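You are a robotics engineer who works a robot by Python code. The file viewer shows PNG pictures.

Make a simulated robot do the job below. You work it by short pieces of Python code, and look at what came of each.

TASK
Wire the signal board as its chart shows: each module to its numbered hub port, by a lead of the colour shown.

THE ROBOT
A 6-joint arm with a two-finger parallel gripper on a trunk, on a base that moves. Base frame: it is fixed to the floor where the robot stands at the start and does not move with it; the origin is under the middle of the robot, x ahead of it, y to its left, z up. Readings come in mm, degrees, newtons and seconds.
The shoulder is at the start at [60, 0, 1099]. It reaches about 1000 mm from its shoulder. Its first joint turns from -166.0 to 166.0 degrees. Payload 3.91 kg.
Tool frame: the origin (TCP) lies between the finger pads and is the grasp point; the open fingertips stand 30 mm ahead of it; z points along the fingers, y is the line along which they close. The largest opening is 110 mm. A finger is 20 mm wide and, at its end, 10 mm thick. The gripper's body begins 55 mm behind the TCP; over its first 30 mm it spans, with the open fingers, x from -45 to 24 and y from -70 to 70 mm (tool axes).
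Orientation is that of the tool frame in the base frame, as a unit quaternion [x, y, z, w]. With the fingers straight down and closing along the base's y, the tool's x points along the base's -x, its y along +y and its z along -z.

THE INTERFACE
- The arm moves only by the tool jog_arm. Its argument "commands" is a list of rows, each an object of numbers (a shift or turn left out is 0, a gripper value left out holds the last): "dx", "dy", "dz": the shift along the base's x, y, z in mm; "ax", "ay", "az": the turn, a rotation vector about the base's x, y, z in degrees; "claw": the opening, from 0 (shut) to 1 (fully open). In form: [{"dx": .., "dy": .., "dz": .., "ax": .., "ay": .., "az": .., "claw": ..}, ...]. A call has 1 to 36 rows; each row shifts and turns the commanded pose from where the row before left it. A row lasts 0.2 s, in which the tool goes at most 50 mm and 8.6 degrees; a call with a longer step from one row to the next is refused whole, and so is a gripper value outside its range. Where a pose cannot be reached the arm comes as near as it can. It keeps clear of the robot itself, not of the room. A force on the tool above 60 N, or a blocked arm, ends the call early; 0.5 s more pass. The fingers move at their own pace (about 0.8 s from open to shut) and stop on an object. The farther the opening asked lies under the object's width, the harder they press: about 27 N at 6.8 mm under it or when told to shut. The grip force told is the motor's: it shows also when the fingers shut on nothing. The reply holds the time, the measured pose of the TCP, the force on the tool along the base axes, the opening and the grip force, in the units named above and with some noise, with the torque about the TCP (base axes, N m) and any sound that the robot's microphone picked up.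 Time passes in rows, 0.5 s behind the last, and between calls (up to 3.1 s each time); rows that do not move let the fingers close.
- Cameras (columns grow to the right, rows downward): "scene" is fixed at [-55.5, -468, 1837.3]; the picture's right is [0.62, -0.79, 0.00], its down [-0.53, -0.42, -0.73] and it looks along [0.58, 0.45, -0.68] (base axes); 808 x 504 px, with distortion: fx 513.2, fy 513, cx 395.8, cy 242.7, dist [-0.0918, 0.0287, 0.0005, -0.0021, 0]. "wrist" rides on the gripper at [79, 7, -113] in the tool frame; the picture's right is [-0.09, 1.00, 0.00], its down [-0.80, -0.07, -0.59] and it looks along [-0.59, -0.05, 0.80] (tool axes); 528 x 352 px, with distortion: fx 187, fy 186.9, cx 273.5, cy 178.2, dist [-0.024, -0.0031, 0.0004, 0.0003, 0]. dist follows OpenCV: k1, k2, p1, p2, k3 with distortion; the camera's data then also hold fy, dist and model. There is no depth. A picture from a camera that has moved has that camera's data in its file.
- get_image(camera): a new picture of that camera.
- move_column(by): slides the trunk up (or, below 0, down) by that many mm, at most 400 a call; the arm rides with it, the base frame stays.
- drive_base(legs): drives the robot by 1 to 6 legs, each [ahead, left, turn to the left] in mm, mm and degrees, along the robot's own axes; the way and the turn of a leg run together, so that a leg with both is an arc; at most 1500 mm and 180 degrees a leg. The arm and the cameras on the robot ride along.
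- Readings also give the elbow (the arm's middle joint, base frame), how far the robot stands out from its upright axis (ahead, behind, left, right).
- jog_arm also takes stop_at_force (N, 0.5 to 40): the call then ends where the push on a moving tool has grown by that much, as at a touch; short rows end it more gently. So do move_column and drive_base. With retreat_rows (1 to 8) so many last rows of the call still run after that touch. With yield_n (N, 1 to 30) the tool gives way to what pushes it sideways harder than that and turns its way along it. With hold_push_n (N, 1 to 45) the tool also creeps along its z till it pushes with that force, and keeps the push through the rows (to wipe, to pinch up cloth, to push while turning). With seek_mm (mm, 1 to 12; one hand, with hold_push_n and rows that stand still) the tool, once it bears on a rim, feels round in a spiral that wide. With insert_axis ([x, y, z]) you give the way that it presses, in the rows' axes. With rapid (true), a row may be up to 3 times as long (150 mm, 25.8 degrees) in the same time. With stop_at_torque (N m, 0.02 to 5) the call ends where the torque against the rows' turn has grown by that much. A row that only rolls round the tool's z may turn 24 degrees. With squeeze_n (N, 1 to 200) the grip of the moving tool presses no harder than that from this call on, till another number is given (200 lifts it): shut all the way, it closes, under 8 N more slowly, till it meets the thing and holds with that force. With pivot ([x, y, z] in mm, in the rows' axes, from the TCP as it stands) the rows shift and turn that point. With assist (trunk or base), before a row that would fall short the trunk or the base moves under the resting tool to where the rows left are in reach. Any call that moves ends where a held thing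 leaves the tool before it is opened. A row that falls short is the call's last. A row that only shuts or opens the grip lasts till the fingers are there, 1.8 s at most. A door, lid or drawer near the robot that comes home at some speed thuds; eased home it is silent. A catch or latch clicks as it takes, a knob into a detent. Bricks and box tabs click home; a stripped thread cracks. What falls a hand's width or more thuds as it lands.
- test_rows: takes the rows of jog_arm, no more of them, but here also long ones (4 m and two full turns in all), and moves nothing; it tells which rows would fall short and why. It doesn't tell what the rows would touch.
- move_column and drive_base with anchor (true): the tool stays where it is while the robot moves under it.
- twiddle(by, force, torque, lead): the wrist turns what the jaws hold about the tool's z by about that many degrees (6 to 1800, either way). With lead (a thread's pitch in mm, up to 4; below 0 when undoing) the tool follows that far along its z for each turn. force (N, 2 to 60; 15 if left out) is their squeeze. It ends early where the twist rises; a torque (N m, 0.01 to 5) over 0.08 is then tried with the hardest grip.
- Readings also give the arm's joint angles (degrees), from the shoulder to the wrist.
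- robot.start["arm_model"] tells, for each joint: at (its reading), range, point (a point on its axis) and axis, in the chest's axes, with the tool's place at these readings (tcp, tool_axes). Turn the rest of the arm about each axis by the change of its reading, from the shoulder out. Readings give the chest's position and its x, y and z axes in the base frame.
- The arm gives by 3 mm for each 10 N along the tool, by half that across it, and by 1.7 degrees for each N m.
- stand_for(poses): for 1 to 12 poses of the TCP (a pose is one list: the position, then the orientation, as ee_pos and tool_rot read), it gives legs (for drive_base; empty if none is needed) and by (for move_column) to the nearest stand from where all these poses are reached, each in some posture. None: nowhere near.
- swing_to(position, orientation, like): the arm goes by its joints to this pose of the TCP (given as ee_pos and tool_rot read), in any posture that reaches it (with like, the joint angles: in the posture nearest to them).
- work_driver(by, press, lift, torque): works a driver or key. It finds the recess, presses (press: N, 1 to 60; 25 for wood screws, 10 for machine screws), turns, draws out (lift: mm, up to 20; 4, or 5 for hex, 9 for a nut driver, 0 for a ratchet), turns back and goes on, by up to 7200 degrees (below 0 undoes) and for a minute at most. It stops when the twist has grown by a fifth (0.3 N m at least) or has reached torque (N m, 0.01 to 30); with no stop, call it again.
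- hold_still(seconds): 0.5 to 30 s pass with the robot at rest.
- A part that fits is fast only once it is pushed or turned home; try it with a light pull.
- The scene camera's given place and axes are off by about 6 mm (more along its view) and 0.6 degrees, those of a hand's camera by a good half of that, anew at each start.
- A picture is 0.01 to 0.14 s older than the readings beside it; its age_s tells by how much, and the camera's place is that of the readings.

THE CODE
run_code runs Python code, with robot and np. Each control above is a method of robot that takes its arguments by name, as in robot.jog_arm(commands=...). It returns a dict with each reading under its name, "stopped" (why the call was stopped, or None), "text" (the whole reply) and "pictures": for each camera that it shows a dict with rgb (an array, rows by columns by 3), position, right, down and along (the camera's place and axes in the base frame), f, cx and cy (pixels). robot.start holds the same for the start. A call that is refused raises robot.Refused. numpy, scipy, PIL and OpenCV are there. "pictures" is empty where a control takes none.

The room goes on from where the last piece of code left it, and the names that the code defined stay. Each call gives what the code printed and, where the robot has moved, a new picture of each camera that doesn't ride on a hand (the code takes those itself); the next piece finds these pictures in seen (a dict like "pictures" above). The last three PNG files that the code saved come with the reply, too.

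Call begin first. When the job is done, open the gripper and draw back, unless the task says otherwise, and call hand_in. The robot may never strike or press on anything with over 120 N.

Request:
begin()

```text
The code runs in /workdir/runs/start0.
time_s: 0.0
ee_pos: [64.1, 329.6, 1344.8]
tool_rot: [0.0, 1.0, -0.001, -0.001]
ft_force: [0.4, 0.4, 0.0]
ft_torque: [-0.02, -0.03, 0.0]
finger_gap: 109.8
grip_force: 0.2
joint angles: [-100.4, 1.2, 0.0, 77.6, 0.0, 101.2, 100.4]
elbow: [63.1, -39.2, 1530.0]
trunk travel left (down, up): [-514.0, 26.0]
robot x, y, heading: [1.3, 2.3, 0.0]
stands out: [280.0, 280.0, 399.0, 280.0]
chest position: [-0.8, 1.3, 1099.9]
chest axes: [[1.0, 0.0, 0.0005], [0.0, 1.0, -0.0006], [-0.0005, 0.0006, 1.0]]
at 0 s; pictures: scene
```

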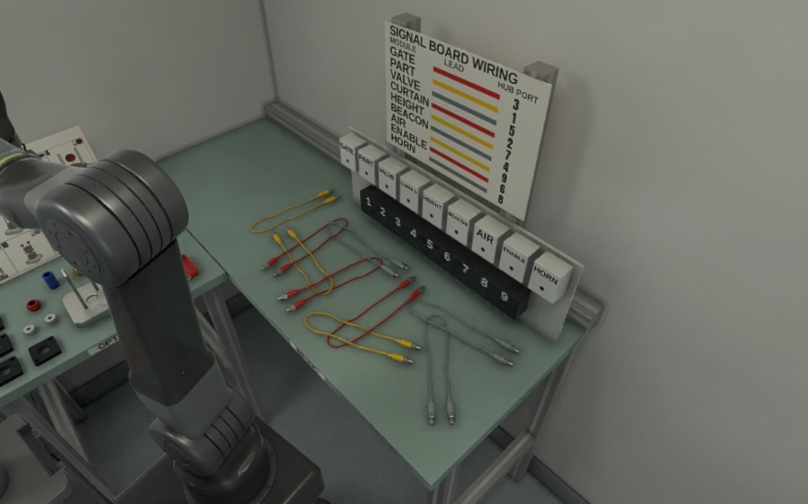

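```python
import json, cv2
from PIL import Image
s=robot.start
for k,v in s.items():
    if k!='pictures': print(k, v)
for c,p in s['pictures'].items():
    print(c,{k:v for k,v in p.items() if k!='rgb'})
im=s['pictures']['scene']['rgb']
Image.fromarray(im[0:350,300:640]).resize((1360,1400),Image.LANCZOS).save('a.png')
Image.fromarray(im[160:440,220:560]).resize((1360,1120),Image.LANCZOS).save('b.png')
r=robot.get_image(camera='wrist')
print(r['text'])
Image.fromarray(r['pictures']['wrist']['rgb']).save('c.png')
```

```text
stopped None
text time_s: 0.0
ee_pos: [64.1, 329.6, 1344.8]
tool_rot: [0.0, 1.0, -0.001, -0.001]
ft_force: [0.4, 0.4, 0.0]
ft_torque: [-0.02, -0.03, 0.0]
finger_gap: 109.8
grip_force: 0.2
joint angles: [-100.4, 1.2, 0.0, 77.6, 0.0, 101.2, 100.4]
elbow: [63.1, -39.2, 1530.0]
trunk travel left (down, up): [-514.0, 26.0]
robot x, y, heading: [1.3, 2.3, 0.0]
stands out: [280.0, 280.0, 399.0, 280.0]
chest position: [-0.8, 1.3, 1099.9]
chest axes: [[1.0, 0.0, 0.0005], [0.0, 1.0, -0.0006], [-0.0005, 0.0006, 1.0]]
time_s 0.0
ee_pos [64.1, 329.6, 1344.8]
tool_rot [0.0, 1.0, -0.001, -0.001]
ft_force [0.4, 0.4, 0.0]
ft_torque [-0.02, -0.03, 0.0]
finger_gap 109.8
grip_force 0.2
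joint angles [-100.4, 1.2, 0.0, 77.6, 0.0, 101.2, 100.4]
elbow [63.1, -39.2, 1530.0]
trunk travel left (down, up) [-514.0, 26.0]
robot x, y, heading [1.3, 2.3, 0.0]
stands out [280.0, 280.0, 399.0, 280.0]
chest position [-0.8, 1.3, 1099.9]
chest axes [[1.0, 0.0, 0.0005], [0.0, 1.0, -0.0006], [-0.0005, 0.0006, 1.0]]
arm_model {'at': [-100.41, 1.19, 0.0, 77.6, -0.01, 101.2, 100.41], 'range': [[-164.0, 164.0], [-84.0, 118.0], [0.0, 0.0], [2.0, 152.0], [-164.0, 164.0], [-115.0, 115.0], [-172.0, 172.0]], 'point': [[60.5, -0.6, -179.9], [60.6, -0.7, 0.1], [60.2, 1.9, 129.1], [68.2, -41.3, 431.0], [46.0, 79.4, 404.4], [66.7, 327.3, 452.1], [66.7, 327.4, 382.1]], 'axis': [[-0.0005, 0.0006, -1.0], [-0.9835, -0.1807, 0.0004], [0.0, 0.0, 0.0], [-0.9835, -0.1807, 0.0004], [-0.1772, 0.9647, 0.195], [-0.9835, -0.1807, 0.0003], [-0.0004, 0.0007, -1.0]], 'slides': [False, False, False, False, False, False, False], 'tcp': [66.6, 327.4, 247.1], 'tool_axes': [[-1.0, 0.0, 0.0004], [0.0, 1.0, 0.0007], [-0.0004, 0.0007, -1.0]]}
scene {'position': array([ -55.5, -468. , 1837.3]), 'right': array([ 0.6161, -0.7877,  0.    ]), 'down': array([-0.5344, -0.418 , -0.7346]), 'along': array([ 0.5786,  0.4526, -0.6785]), 'f': 513.2, 'cx': 395.8, 'cy': 242.7, 'fy': 513.0, 'dist': array([-0.0918,  0.0287,  0.0005, -0.0021,  0.    ]), 'model': 'radial', 'age_s': 0.055}
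wrist {'position': array([ -13.2,  336.3, 1459.2]), 'right': array([ 8.790e-02,  9.961e-01, -3.000e-04]), 'down': array([ 0.7999, -0.0705,  0.596 ]), 'along': array([ 0.5937, -0.0526, -0.803 ]), 'f': 187.0, 'cx': 273.5, 'cy': 178.2, 'fy': 186.9, 'dist': array([-0.024 , -0.0031,  0.0004,  0.0003,  0.    ]), 'model': 'radial', 'age_s': 0.04}
taken
at 0 s; pictures: a.png, b.png, c.png
```

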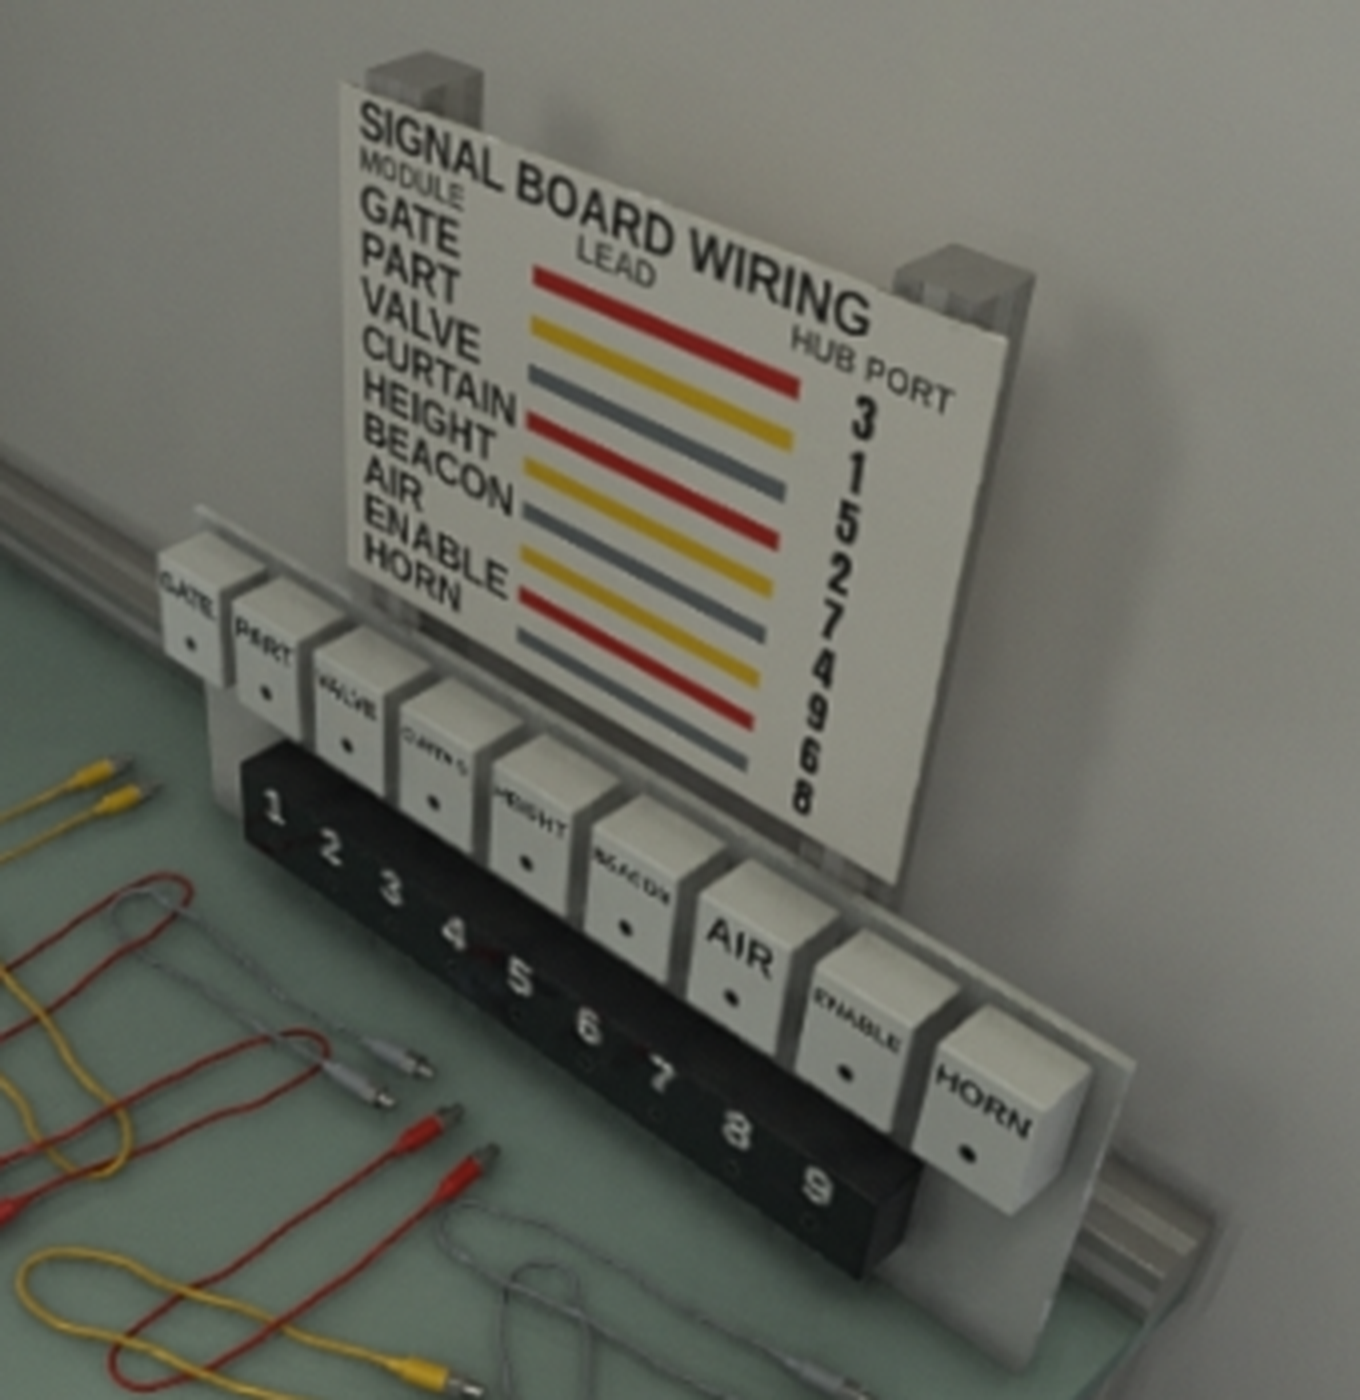

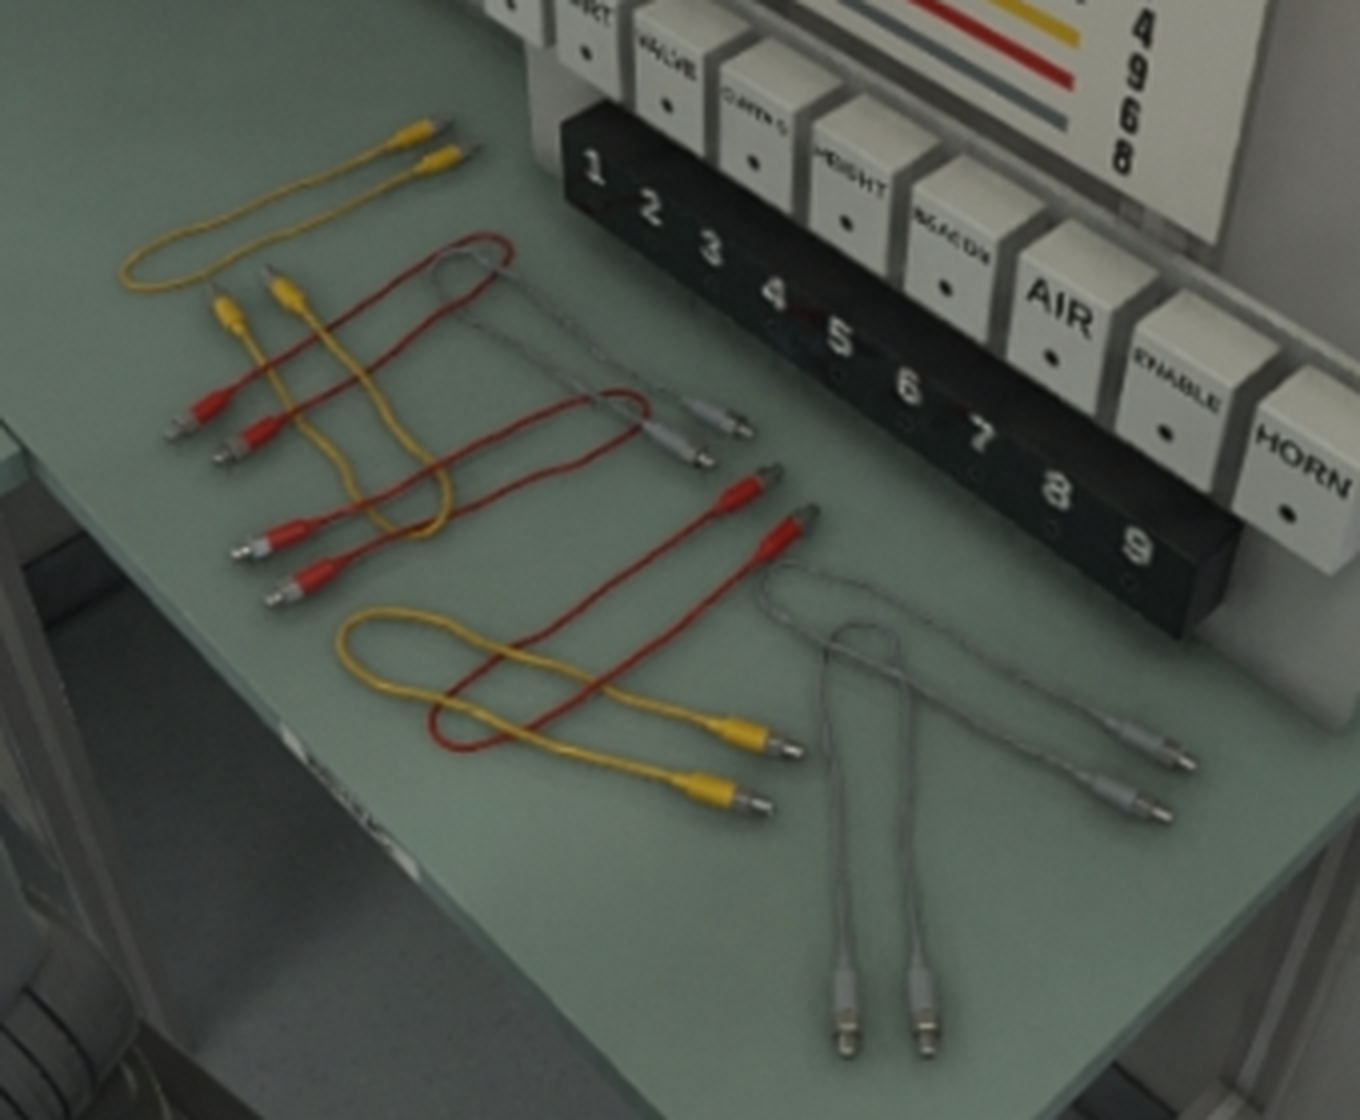

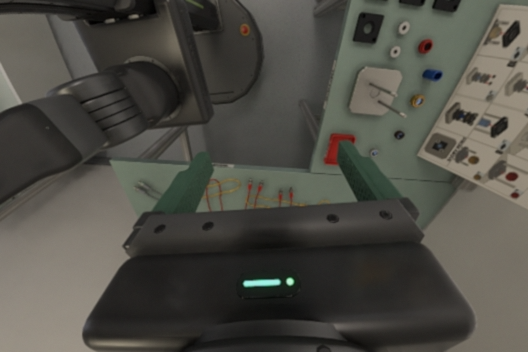

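```python
from scipy.spatial.transform import Rotation as Rot
import time
def K(p): return np.array([[p['f'],0,p['cx']],[0,p.get('fy',p['f']),p['cy']],[0,0,1]])
def CR(p):
    M=np.array([p['right'],p['down'],p['along']],float)
    u,_,vt=np.linalg.svd(M); return u@vt
def ray(p,uv):
    n=cv2.undistortPointsIter(np.array(uv,float).reshape(-1,1,2),K(p),np.array(p['dist'],float),None,None,(3,100,1e-9)).reshape(-1,2)
    d=np.c_[n,np.ones(len(n))]@CR(p)
    d/=np.linalg.norm(d,axis=1)[:,None]
    return d if np.ndim(uv)>1 else d[0]
def proj(p,X):
    X=np.array(X,float); c=(X.reshape(-1,3)-p['position'])@CR(p).T
    uv,_=cv2.projectPoints(c,np.zeros(3),np.zeros(3),K(p),np.array(p['dist'],float))
    uv=uv.reshape(-1,2)
    return uv if X.ndim>1 else uv[0]
def onplane(p,uv,z,axis=2):
    d=ray(p,uv); o=np.array(p['position'])
    t=(z-o[axis])/d[...,axis]
    return o+d*np.asarray(t)[...,None]
def tri(obs):
    A=np.zeros((3,3));b=np.zeros(3)
    for p,uv in obs:
        d=ray(p,uv);M=np.eye(3)-np.outer(d,d);A+=M;b+=M@p['position']
    X=np.linalg.solve(A,b)
    return X,[np.round(proj(p,X)-uv,1) for p,uv in obs]
S0=s['pictures']['scene'];W0=r['pictures']['wrist']
np.set_printoptions(precision=1,suppress=True,linewidth=160)
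print(tri([(S0,(188,266)),(W0,(340,150))]))
print(tri([(S0,(48,277)),(W0,(434,75))]))
print(tri([(S0,(33,305)),(W0,(425,46))]))
for z in (750,800,850):
    print(z)
    for n,uv in dict(corner=(431,488),cr=(600,318),cl=(186,230),hub1=(361,209),hub9=(515,319),y1=(332,192),g=(431,422),r=(280,298)).items():
        print(n,onplane(S0,uv,z))
```

```text
(array([337.9, 549.2, 868.5]), [array([-2.7,  5.4]), array([1. , 4.3])])
(array([ 80.8, 725.2, 946.8]), [array([ 0.8, -0.8]), array([ 0.2, -1.2])])
(array([ 18.6, 702.6, 914.7]), [array([ 1.5, -0.9]), array([ 0.5, -1.8])])
750
corner [ 323.3 -265.6  750. ]
cr [ 977.2 -370.3  750. ]
cl [499.8 832.1 750. ]
hub1 [931.3 452.5 750. ]
hub9 [ 830.9 -184.7  750. ]
y1 [940.4 594.7 750. ]
g [ 445.9 -178.3  750. ]
r [491.3 372.3 750. ]
800
corner [ 305.9 -274.9  800. ]
cr [ 929.7 -374.8  800. ]
cl [474.3 772.3 800. ]
hub1 [885.9 410.1 800. ]
hub9 [ 790.1 -197.8  800. ]
y1 [894.6 545.9 800. ]
g [ 422.9 -191.6  800. ]
r [466.1 333.6 800. ]
850
corner [ 288.5 -284.2  850. ]
cr [ 882.2 -379.3  850. ]
cl [448.7 712.5 850. ]
hub1 [840.6 367.8 850. ]
hub9 [ 749.4 -210.8  850. ]
y1 [848.8 497.  850. ]
g [ 399.8 -204.9  850. ]
r [441. 295. 850.]
at 0 s; pictures: none, as the robot has not moved
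```

```python
ST={'r':s}
def upd(r):
    if 'ee_pos' in r and r['ee_pos'] is not None: ST['r']=r
    return r
def pose():
    r=ST['r']; return np.array(r['ee_pos'],float),Rot.from_quat(r['tool_rot'])
R0=Rot.from_quat([0,1,0,0])
def ori(head,tilt,roll=0):
    return Rot.from_euler('z',head,degrees=True)*Rot.from_euler('x',roll,degrees=True)*Rot.from_euler('y',-tilt,degrees=True)*R0
def mkrows(p0,r0,p1,r1,step=45,astep=8,claw=None):
    dp=np.array(p1,float)-p0; rv=(r1*r0.inv()).as_rotvec(degrees=True)
    n=max(1,int(np.ceil(max(np.linalg.norm(dp)/step,np.linalg.norm(rv)/astep))))
    row=dict(dx=dp[0]/n,dy=dp[1]/n,dz=dp[2]/n,ax=rv[0]/n,ay=rv[1]/n,az=rv[2]/n)
    row={k:float(v) for k,v in row.items()}
    if claw is not None: row['claw']=float(claw)
    return [dict(row) for _ in range(n)]
def brief(r):
    return f"t={r['time_s']} pos={r['ee_pos']} F={r['ft_force']} T={r['ft_torque']} gap={r['finger_gap']} grip={r['grip_force']} J={r['joint angles']} stop={r['stopped']}"
def run(rows,**kw):
    for i in range(0,len(rows),36):
        r=upd(robot.jog_arm(commands=rows[i:i+36],**kw))
        if r['stopped']: break
    return r
def goto(p,R=None,step=45,astep=8,claw=None,**kw):
    p0,r0=pose()
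    if R is None: R=r0
    return run(mkrows(p0,r0,p,R,step,astep,claw),**kw)
def snap(cam='wrist'):
    return robot.get_image(camera=cam)['pictures'][cam]
def save(p,name,sc=3,box=None,gain=1.0,gamma=1.0):
    im=p['rgb'] if isinstance(p,dict) else p
    if box: im=im[box[1]:box[3],box[0]:box[2]]
    im=(np.clip((im/255.*gain),0,1)**gamma*255).astype(np.uint8)
    im=cv2.resize(im,None,fx=sc,fy=sc,interpolation=cv2.INTER_CUBIC)
    Image.fromarray(im).save(name); return im
print(ori(0,30).as_matrix())
p0,r0=pose()
print(robot.test_rows(commands=mkrows(p0,r0,[560,330,1180],ori(-9,10)))['text'])
r=goto([560,330,1180],ori(-9,10)); print(r['text'])
W1=snap(); save(W1,'a.png')
```

```text
[[-0.9  0.   0.5]
 [ 0.   1.   0. ]
 [-0.5  0.  -0.9]]
every row is in reach
time_s: 3.6
ee_pos: [562.4, 328.2, 1182.6]
tool_rot: [0.078, 0.993, -0.005, 0.089]
ft_force: [0.2, -0.4, -0.1]
ft_torque: [0.0, 0.0, 0.06]
finger_gap: 109.8
grip_force: 0.1
joint angles: [-42.0, 36.6, 0.0, 61.4, -8.1, 75.5, 52.6]
elbow: [219.8, 145.9, 1473.9]
joints allow a turn about the tool's z of: [120.0, -220.0]
trunk travel left (down, up): [-514.0, 26.0]
robot x, y, heading: [1.3, 2.3, 0.0]
stands out: [598.0, 280.0, 433.0, 280.0]
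chest position: [1.4, 1.4, 1098.1]
chest axes: [[1.0, 0.0, -0.0009], [0.0, 1.0, -0.0012], [0.0009, 0.0012, 1.0]]
at 4 s; pictures: scene, a.png
```

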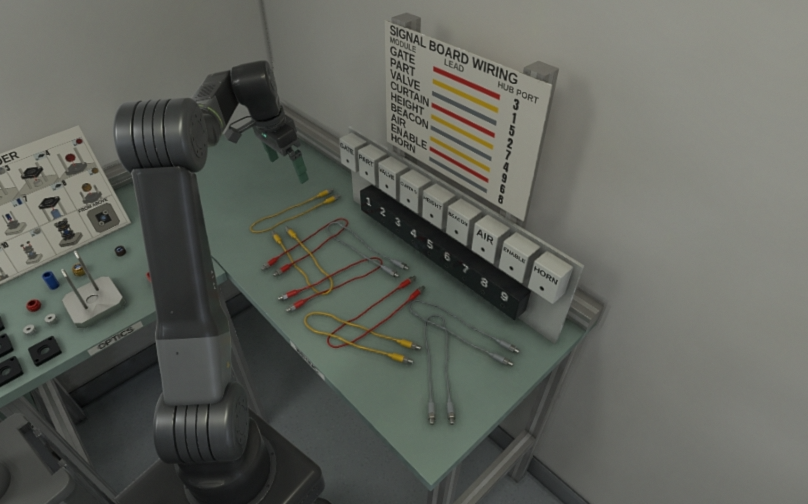

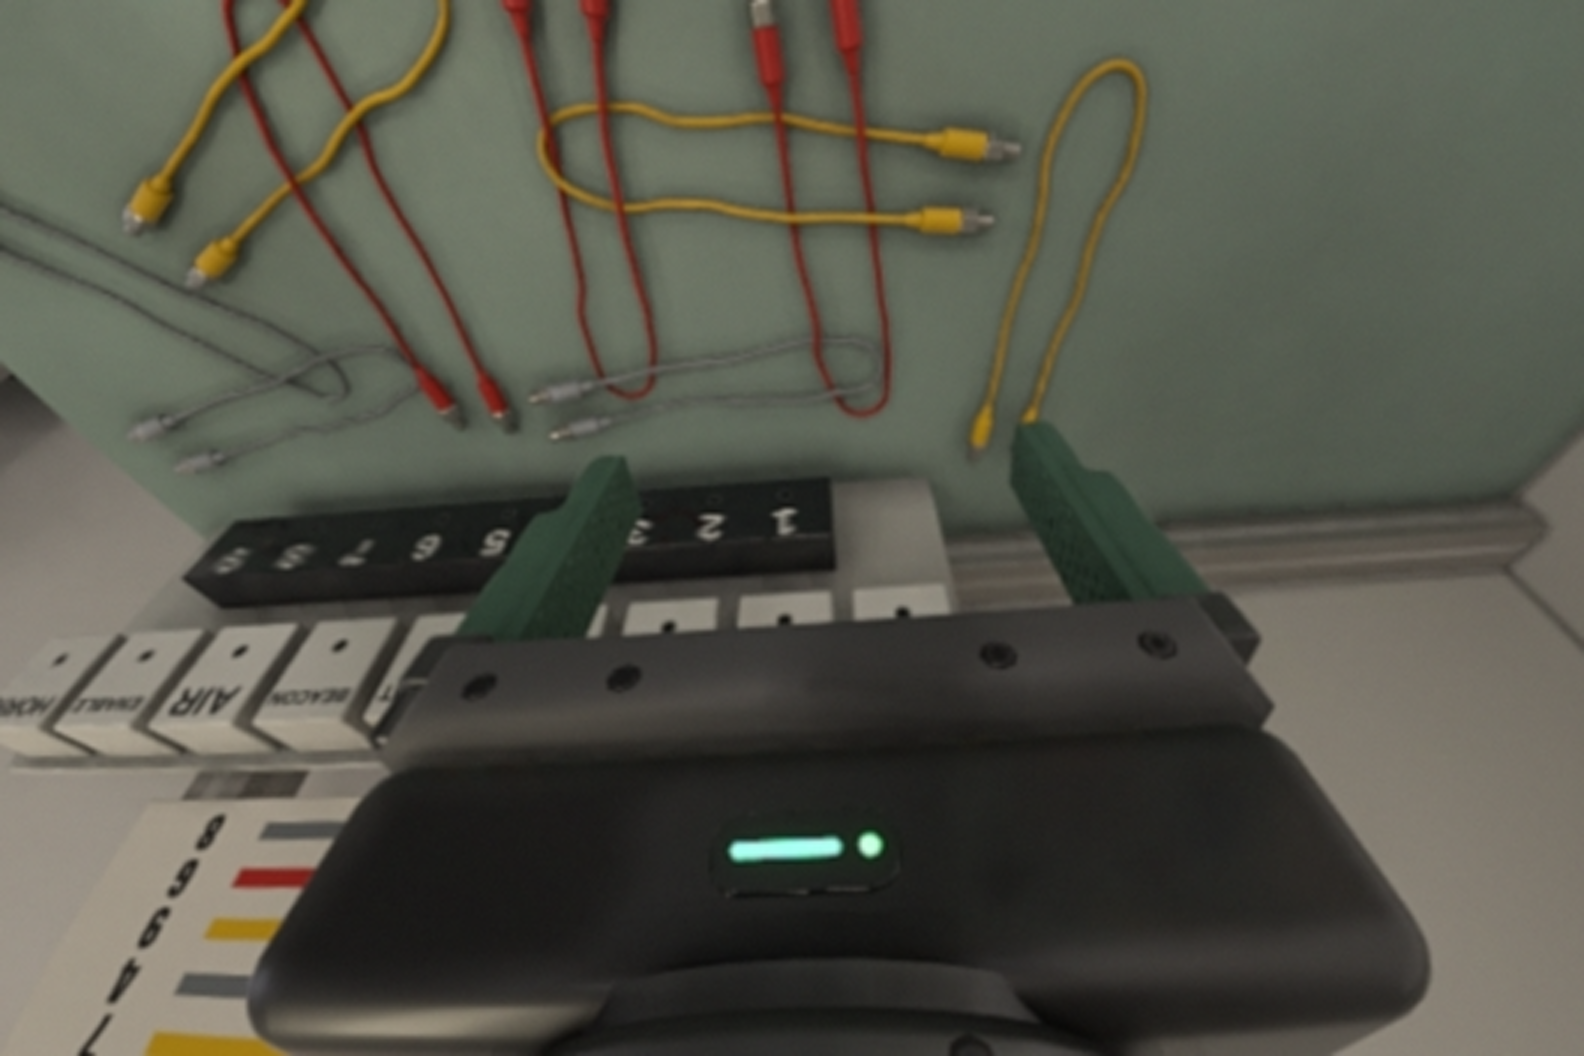

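```python
def u3(x,y,sc=3): return ((x+.5)/sc-.5,(y+.5)/sc-.5)
def sb(x,y): return (220+(x+.5)/4-.5,160+(y+.5)/4-.5)
def sa(x,y): return (300+(x+.5)/4-.5,(y+.5)/4-.5)
print(tri([(S0,sb(287,293)),(W1,u3(940,220))]))
print(tri([(S0,sb(226,314)),(W1,u3(965,145))]))
print(tri([(S0,sb(742,493)),(W1,u3(492,395))]))
print(tri([(S0,sb(745,735)),(W1,u3(215,258))]))
print('gate',tri([(S0,sa(190,644)),(W1,u3(902,612))]))
print('part',tri([(S0,sa(266,693)),(W1,u3(785,620))]))
print('air',tri([(S0,sa(731,997)),(W1,u3(239,651))]))
print('horn',tri([(S0,sa(967,1153)),(W1,u3(60,660))]))
print('p1',tri([(S0,sa(272,838)),(W1,u3(785,494))]))
r=goto([560,80,1130],ori(-9,-5)); print(brief(r))
W2=snap(); save(W2,'a.png')
r=goto([520,-130,1130],ori(-9,-5)); print(brief(r))
W3=snap(); save(W3,'b.png')
```

```text
(array([594.5, 400.6, 908.2]), [array([ 0.7, -0.4]), array([ 0.3, -1.3])])
(array([557.8, 419.6, 905.1]), [array([ 1.4, -0.6]), array([ 0.9, -2.7])])
(array([641.1,  49.5, 897.6]), [array([-0.6,  0.7]), array([0.2, 1.1])])
(array([499.4, -62.3, 895.8]), [array([-0.2,  0.1]), array([0.1, 0.2])])
gate (array([ 760.8,  334.5, 1077. ]), [array([-0.3,  1.4]), array([0.7, 1.9])])
part (array([ 751.6,  260.9, 1075. ]), [array([-0.3,  1.2]), array([0.5, 1.7])])
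air (array([ 692.6, -119.5, 1072.3]), [array([-0.7,  1.4]), array([0.4, 1.6])])
horn (array([ 667.8, -273.3, 1072.2]), [array([-0.8,  1.5]), array([0.3, 1.5])])
p1 (array([747.4, 258.6, 960. ]), [array([-0.5,  0.9]), array([0.2, 1.3])])
t=5.3 pos=[558.9, 79.6, 1129.0] F=[-0.1, 1.3, 0.1] T=[-0.01, -0.01, 0.0] gap=109.8 grip=0.0 J=[-15.5, 32.4, 0.0, 74.5, 2.3, 77.7, 23.6] stop=None
t=7.5 pos=[520.1, -130.0, 1129.0] F=[-0.2, -0.1, -0.1] T=[-0.02, -0.02, 0.01] gap=109.8 grip=0.1 J=[8.0, 29.3, 0.0, 79.7, 0.0, 76.1, 1.2] stop=None
at 8 s; pictures: scene, a.png, b.png
```

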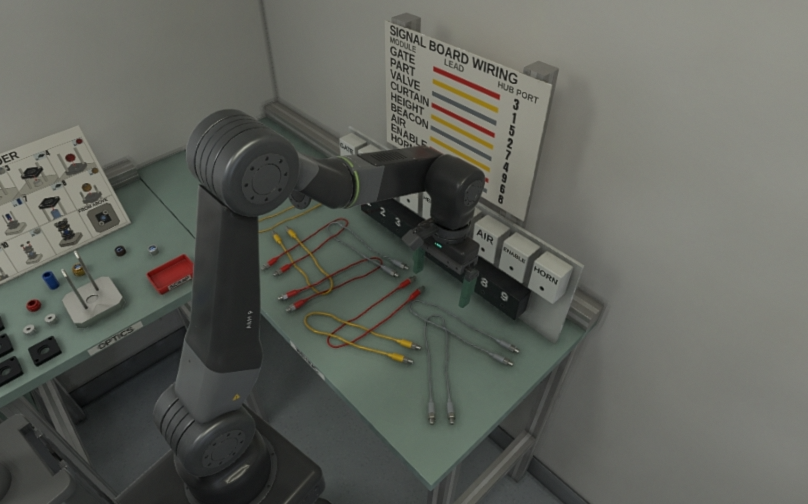

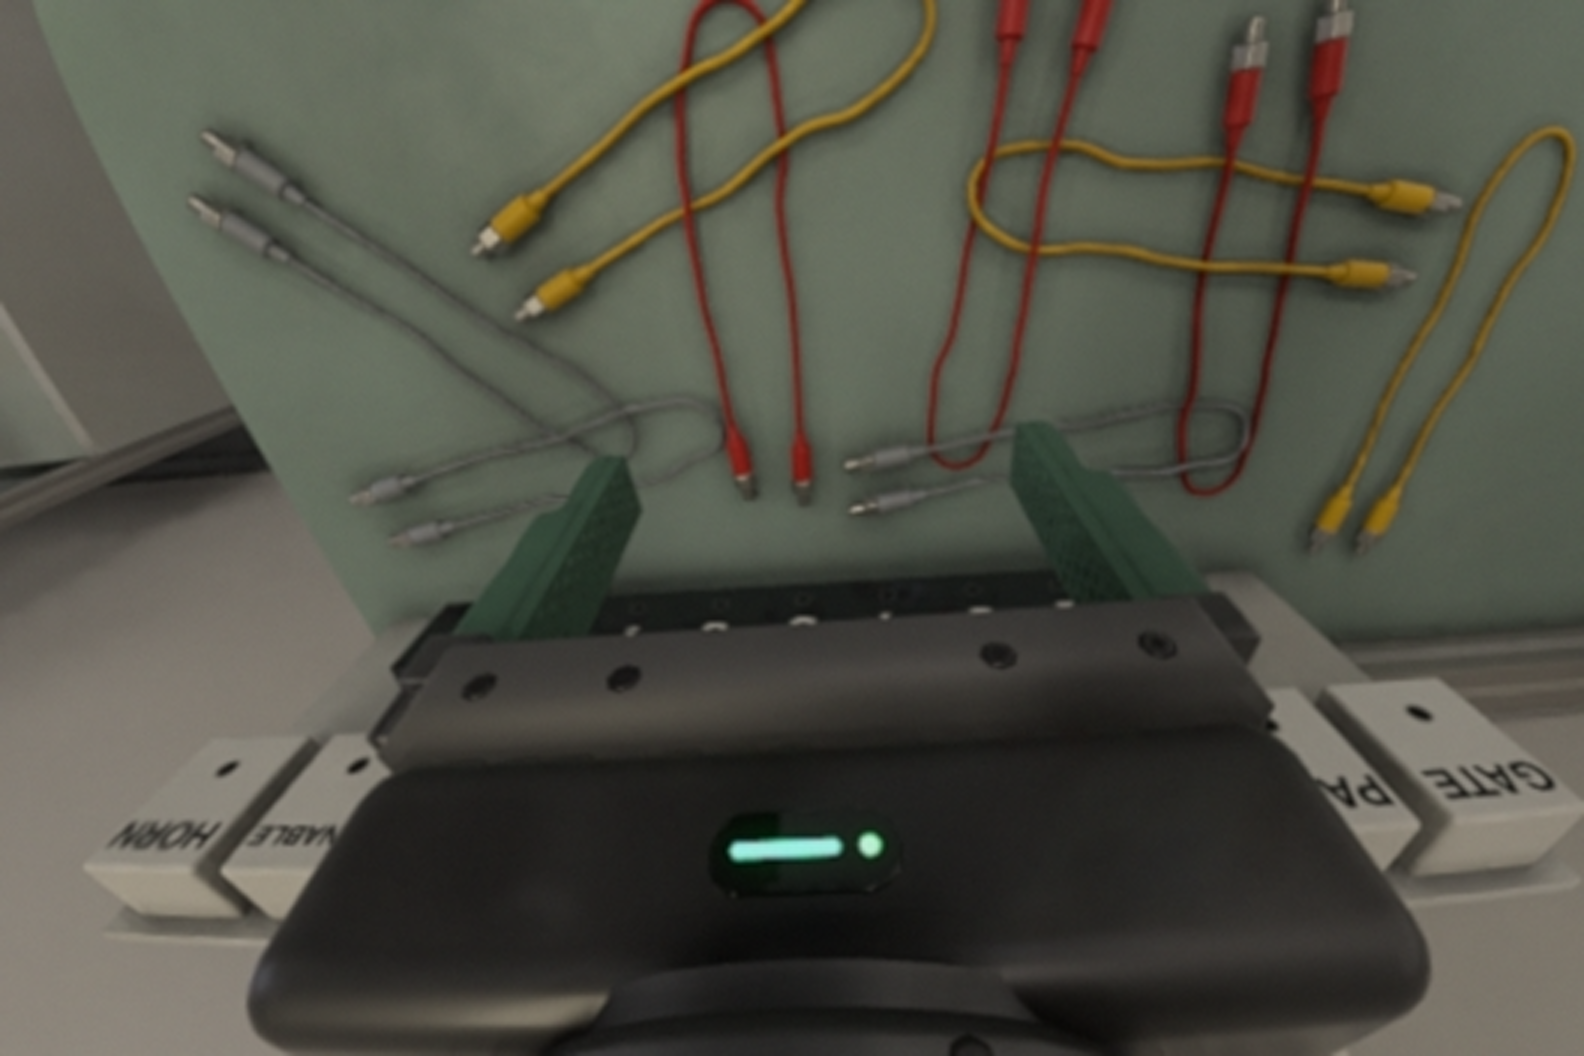

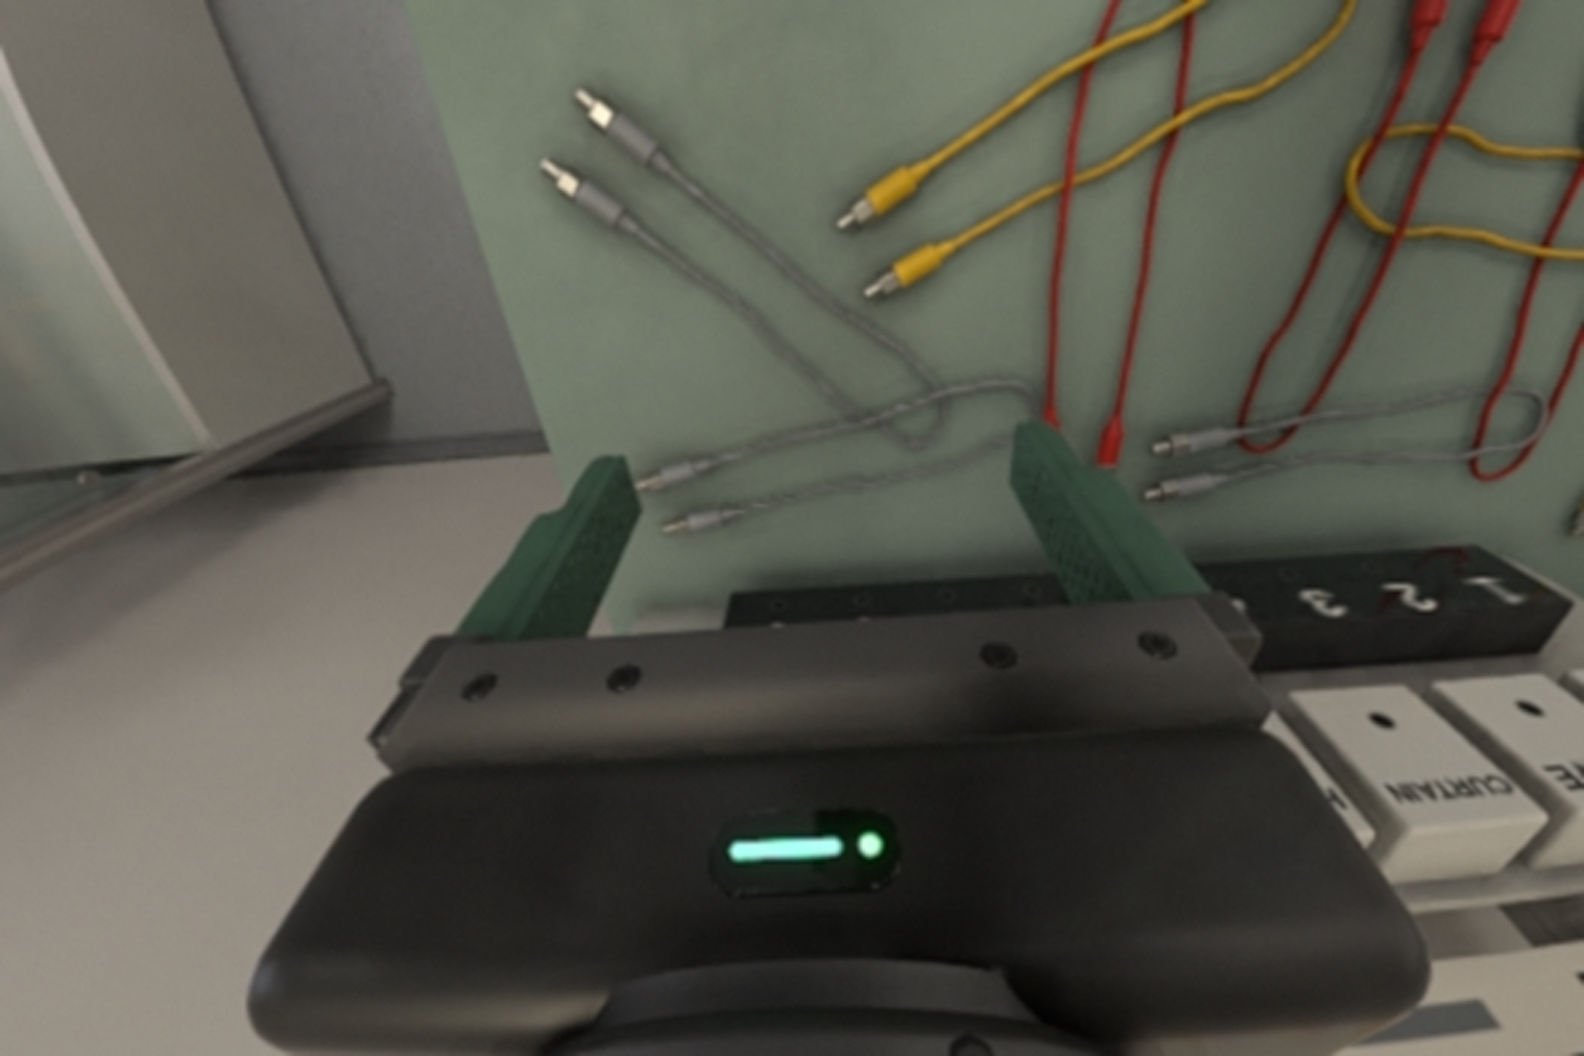

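```python
BH=-8.7; BO=np.array([714.,31.,0])
def B(u,v,z):
    return BO+Rot.from_euler('z',BH,degrees=True).apply([u,v,z])
def Binv(X):
    return Rot.from_euler('z',-BH,degrees=True).apply(np.array(X,float)-BO)
def wsnap():
    r=robot.get_image(camera='wrist'); p=r['pictures']['wrist']
    pp,RR=pose(); p['tcp']=pp; p['R']=RR
    return p
r=robot.get_image(camera='wrist'); print(r.keys())
CAL=[]
for (u,v,z,h,t) in [(-110,-200,1110,0,35),(-110,0,1110,0,35),(-110,200,1110,0,35)]:
    r=goto(B(u,v,z),ori(BH+h,t)); r=upd(robot.hold_still(seconds=0.5)); print(brief(r))
    CAL.append(wsnap())
for p,n in zip(CAL,'abc'): save(p,n+'.png',gamma=0.7)
p=CAL[-1]; print({k:v for k,v in p.items() if k!='rgb'})
print(p['R'].inv().apply(p['position']-p['tcp']), np.round(p['R'].inv().apply(CR(p))*1000))
```

```text
dict_keys(['stopped', 'text', 'taken', 'pictures'])
t=9.7 pos=[575.0, -149.4, 1110.9] F=[0.7, -0.2, -0.5] T=[0.02, -0.01, 0.01] gap=109.8 grip=0.0 J=[9.3, 24.6, 0.0, 97.2, 0.7, 22.9, -1.0] stop=None
t=12.2 pos=[605.6, 45.6, 1109.2] F=[0.7, -0.3, -0.5] T=[-0.01, -0.03, 0.0] gap=109.8 grip=0.0 J=[-15.5, 26.9, 0.0, 100.5, -36.0, 24.0, 53.9] stop=None
t=14.3 pos=[636.0, 248.5, 1110.3] F=[0.4, 0.2, 0.2] T=[0.01, 0.02, -0.06] gap=109.8 grip=0.1 J=[-35.6, 37.5, 0.0, 83.0, -39.0, 39.9, 70.6] stop=None
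{'position': array([ 509.1,  276.8, 1157.6]), 'right': array([0.2, 1. , 0. ]), 'down': array([ 0.3, -0.1,  0.9]), 'along': array([ 0.9, -0.2, -0.3]), 'f': 187.0, 'cx': 273.5, 'cy': 178.2, 'fy': 186.9, 'dist': array([-0., -0.,  0.,  0.,  0.]), 'model': 'radial', 'age_s': 0.034, 'tcp': array([ 636. ,  248.5, 1110.3]), 'R': Rotation.from_matrix(array([[-0.8,  0.2,  0.6],
                            [ 0.1,  1. , -0.1],
                            [-0.6, -0. , -0.8]]))}
[  79.5    7.9 -113. ] [[ -86.  996.    0.]
 [-801.  -69. -595.]
 [-593.  -51.  803.]]
at 14 s; pictures: scene, a.png, b.png, c.png
```

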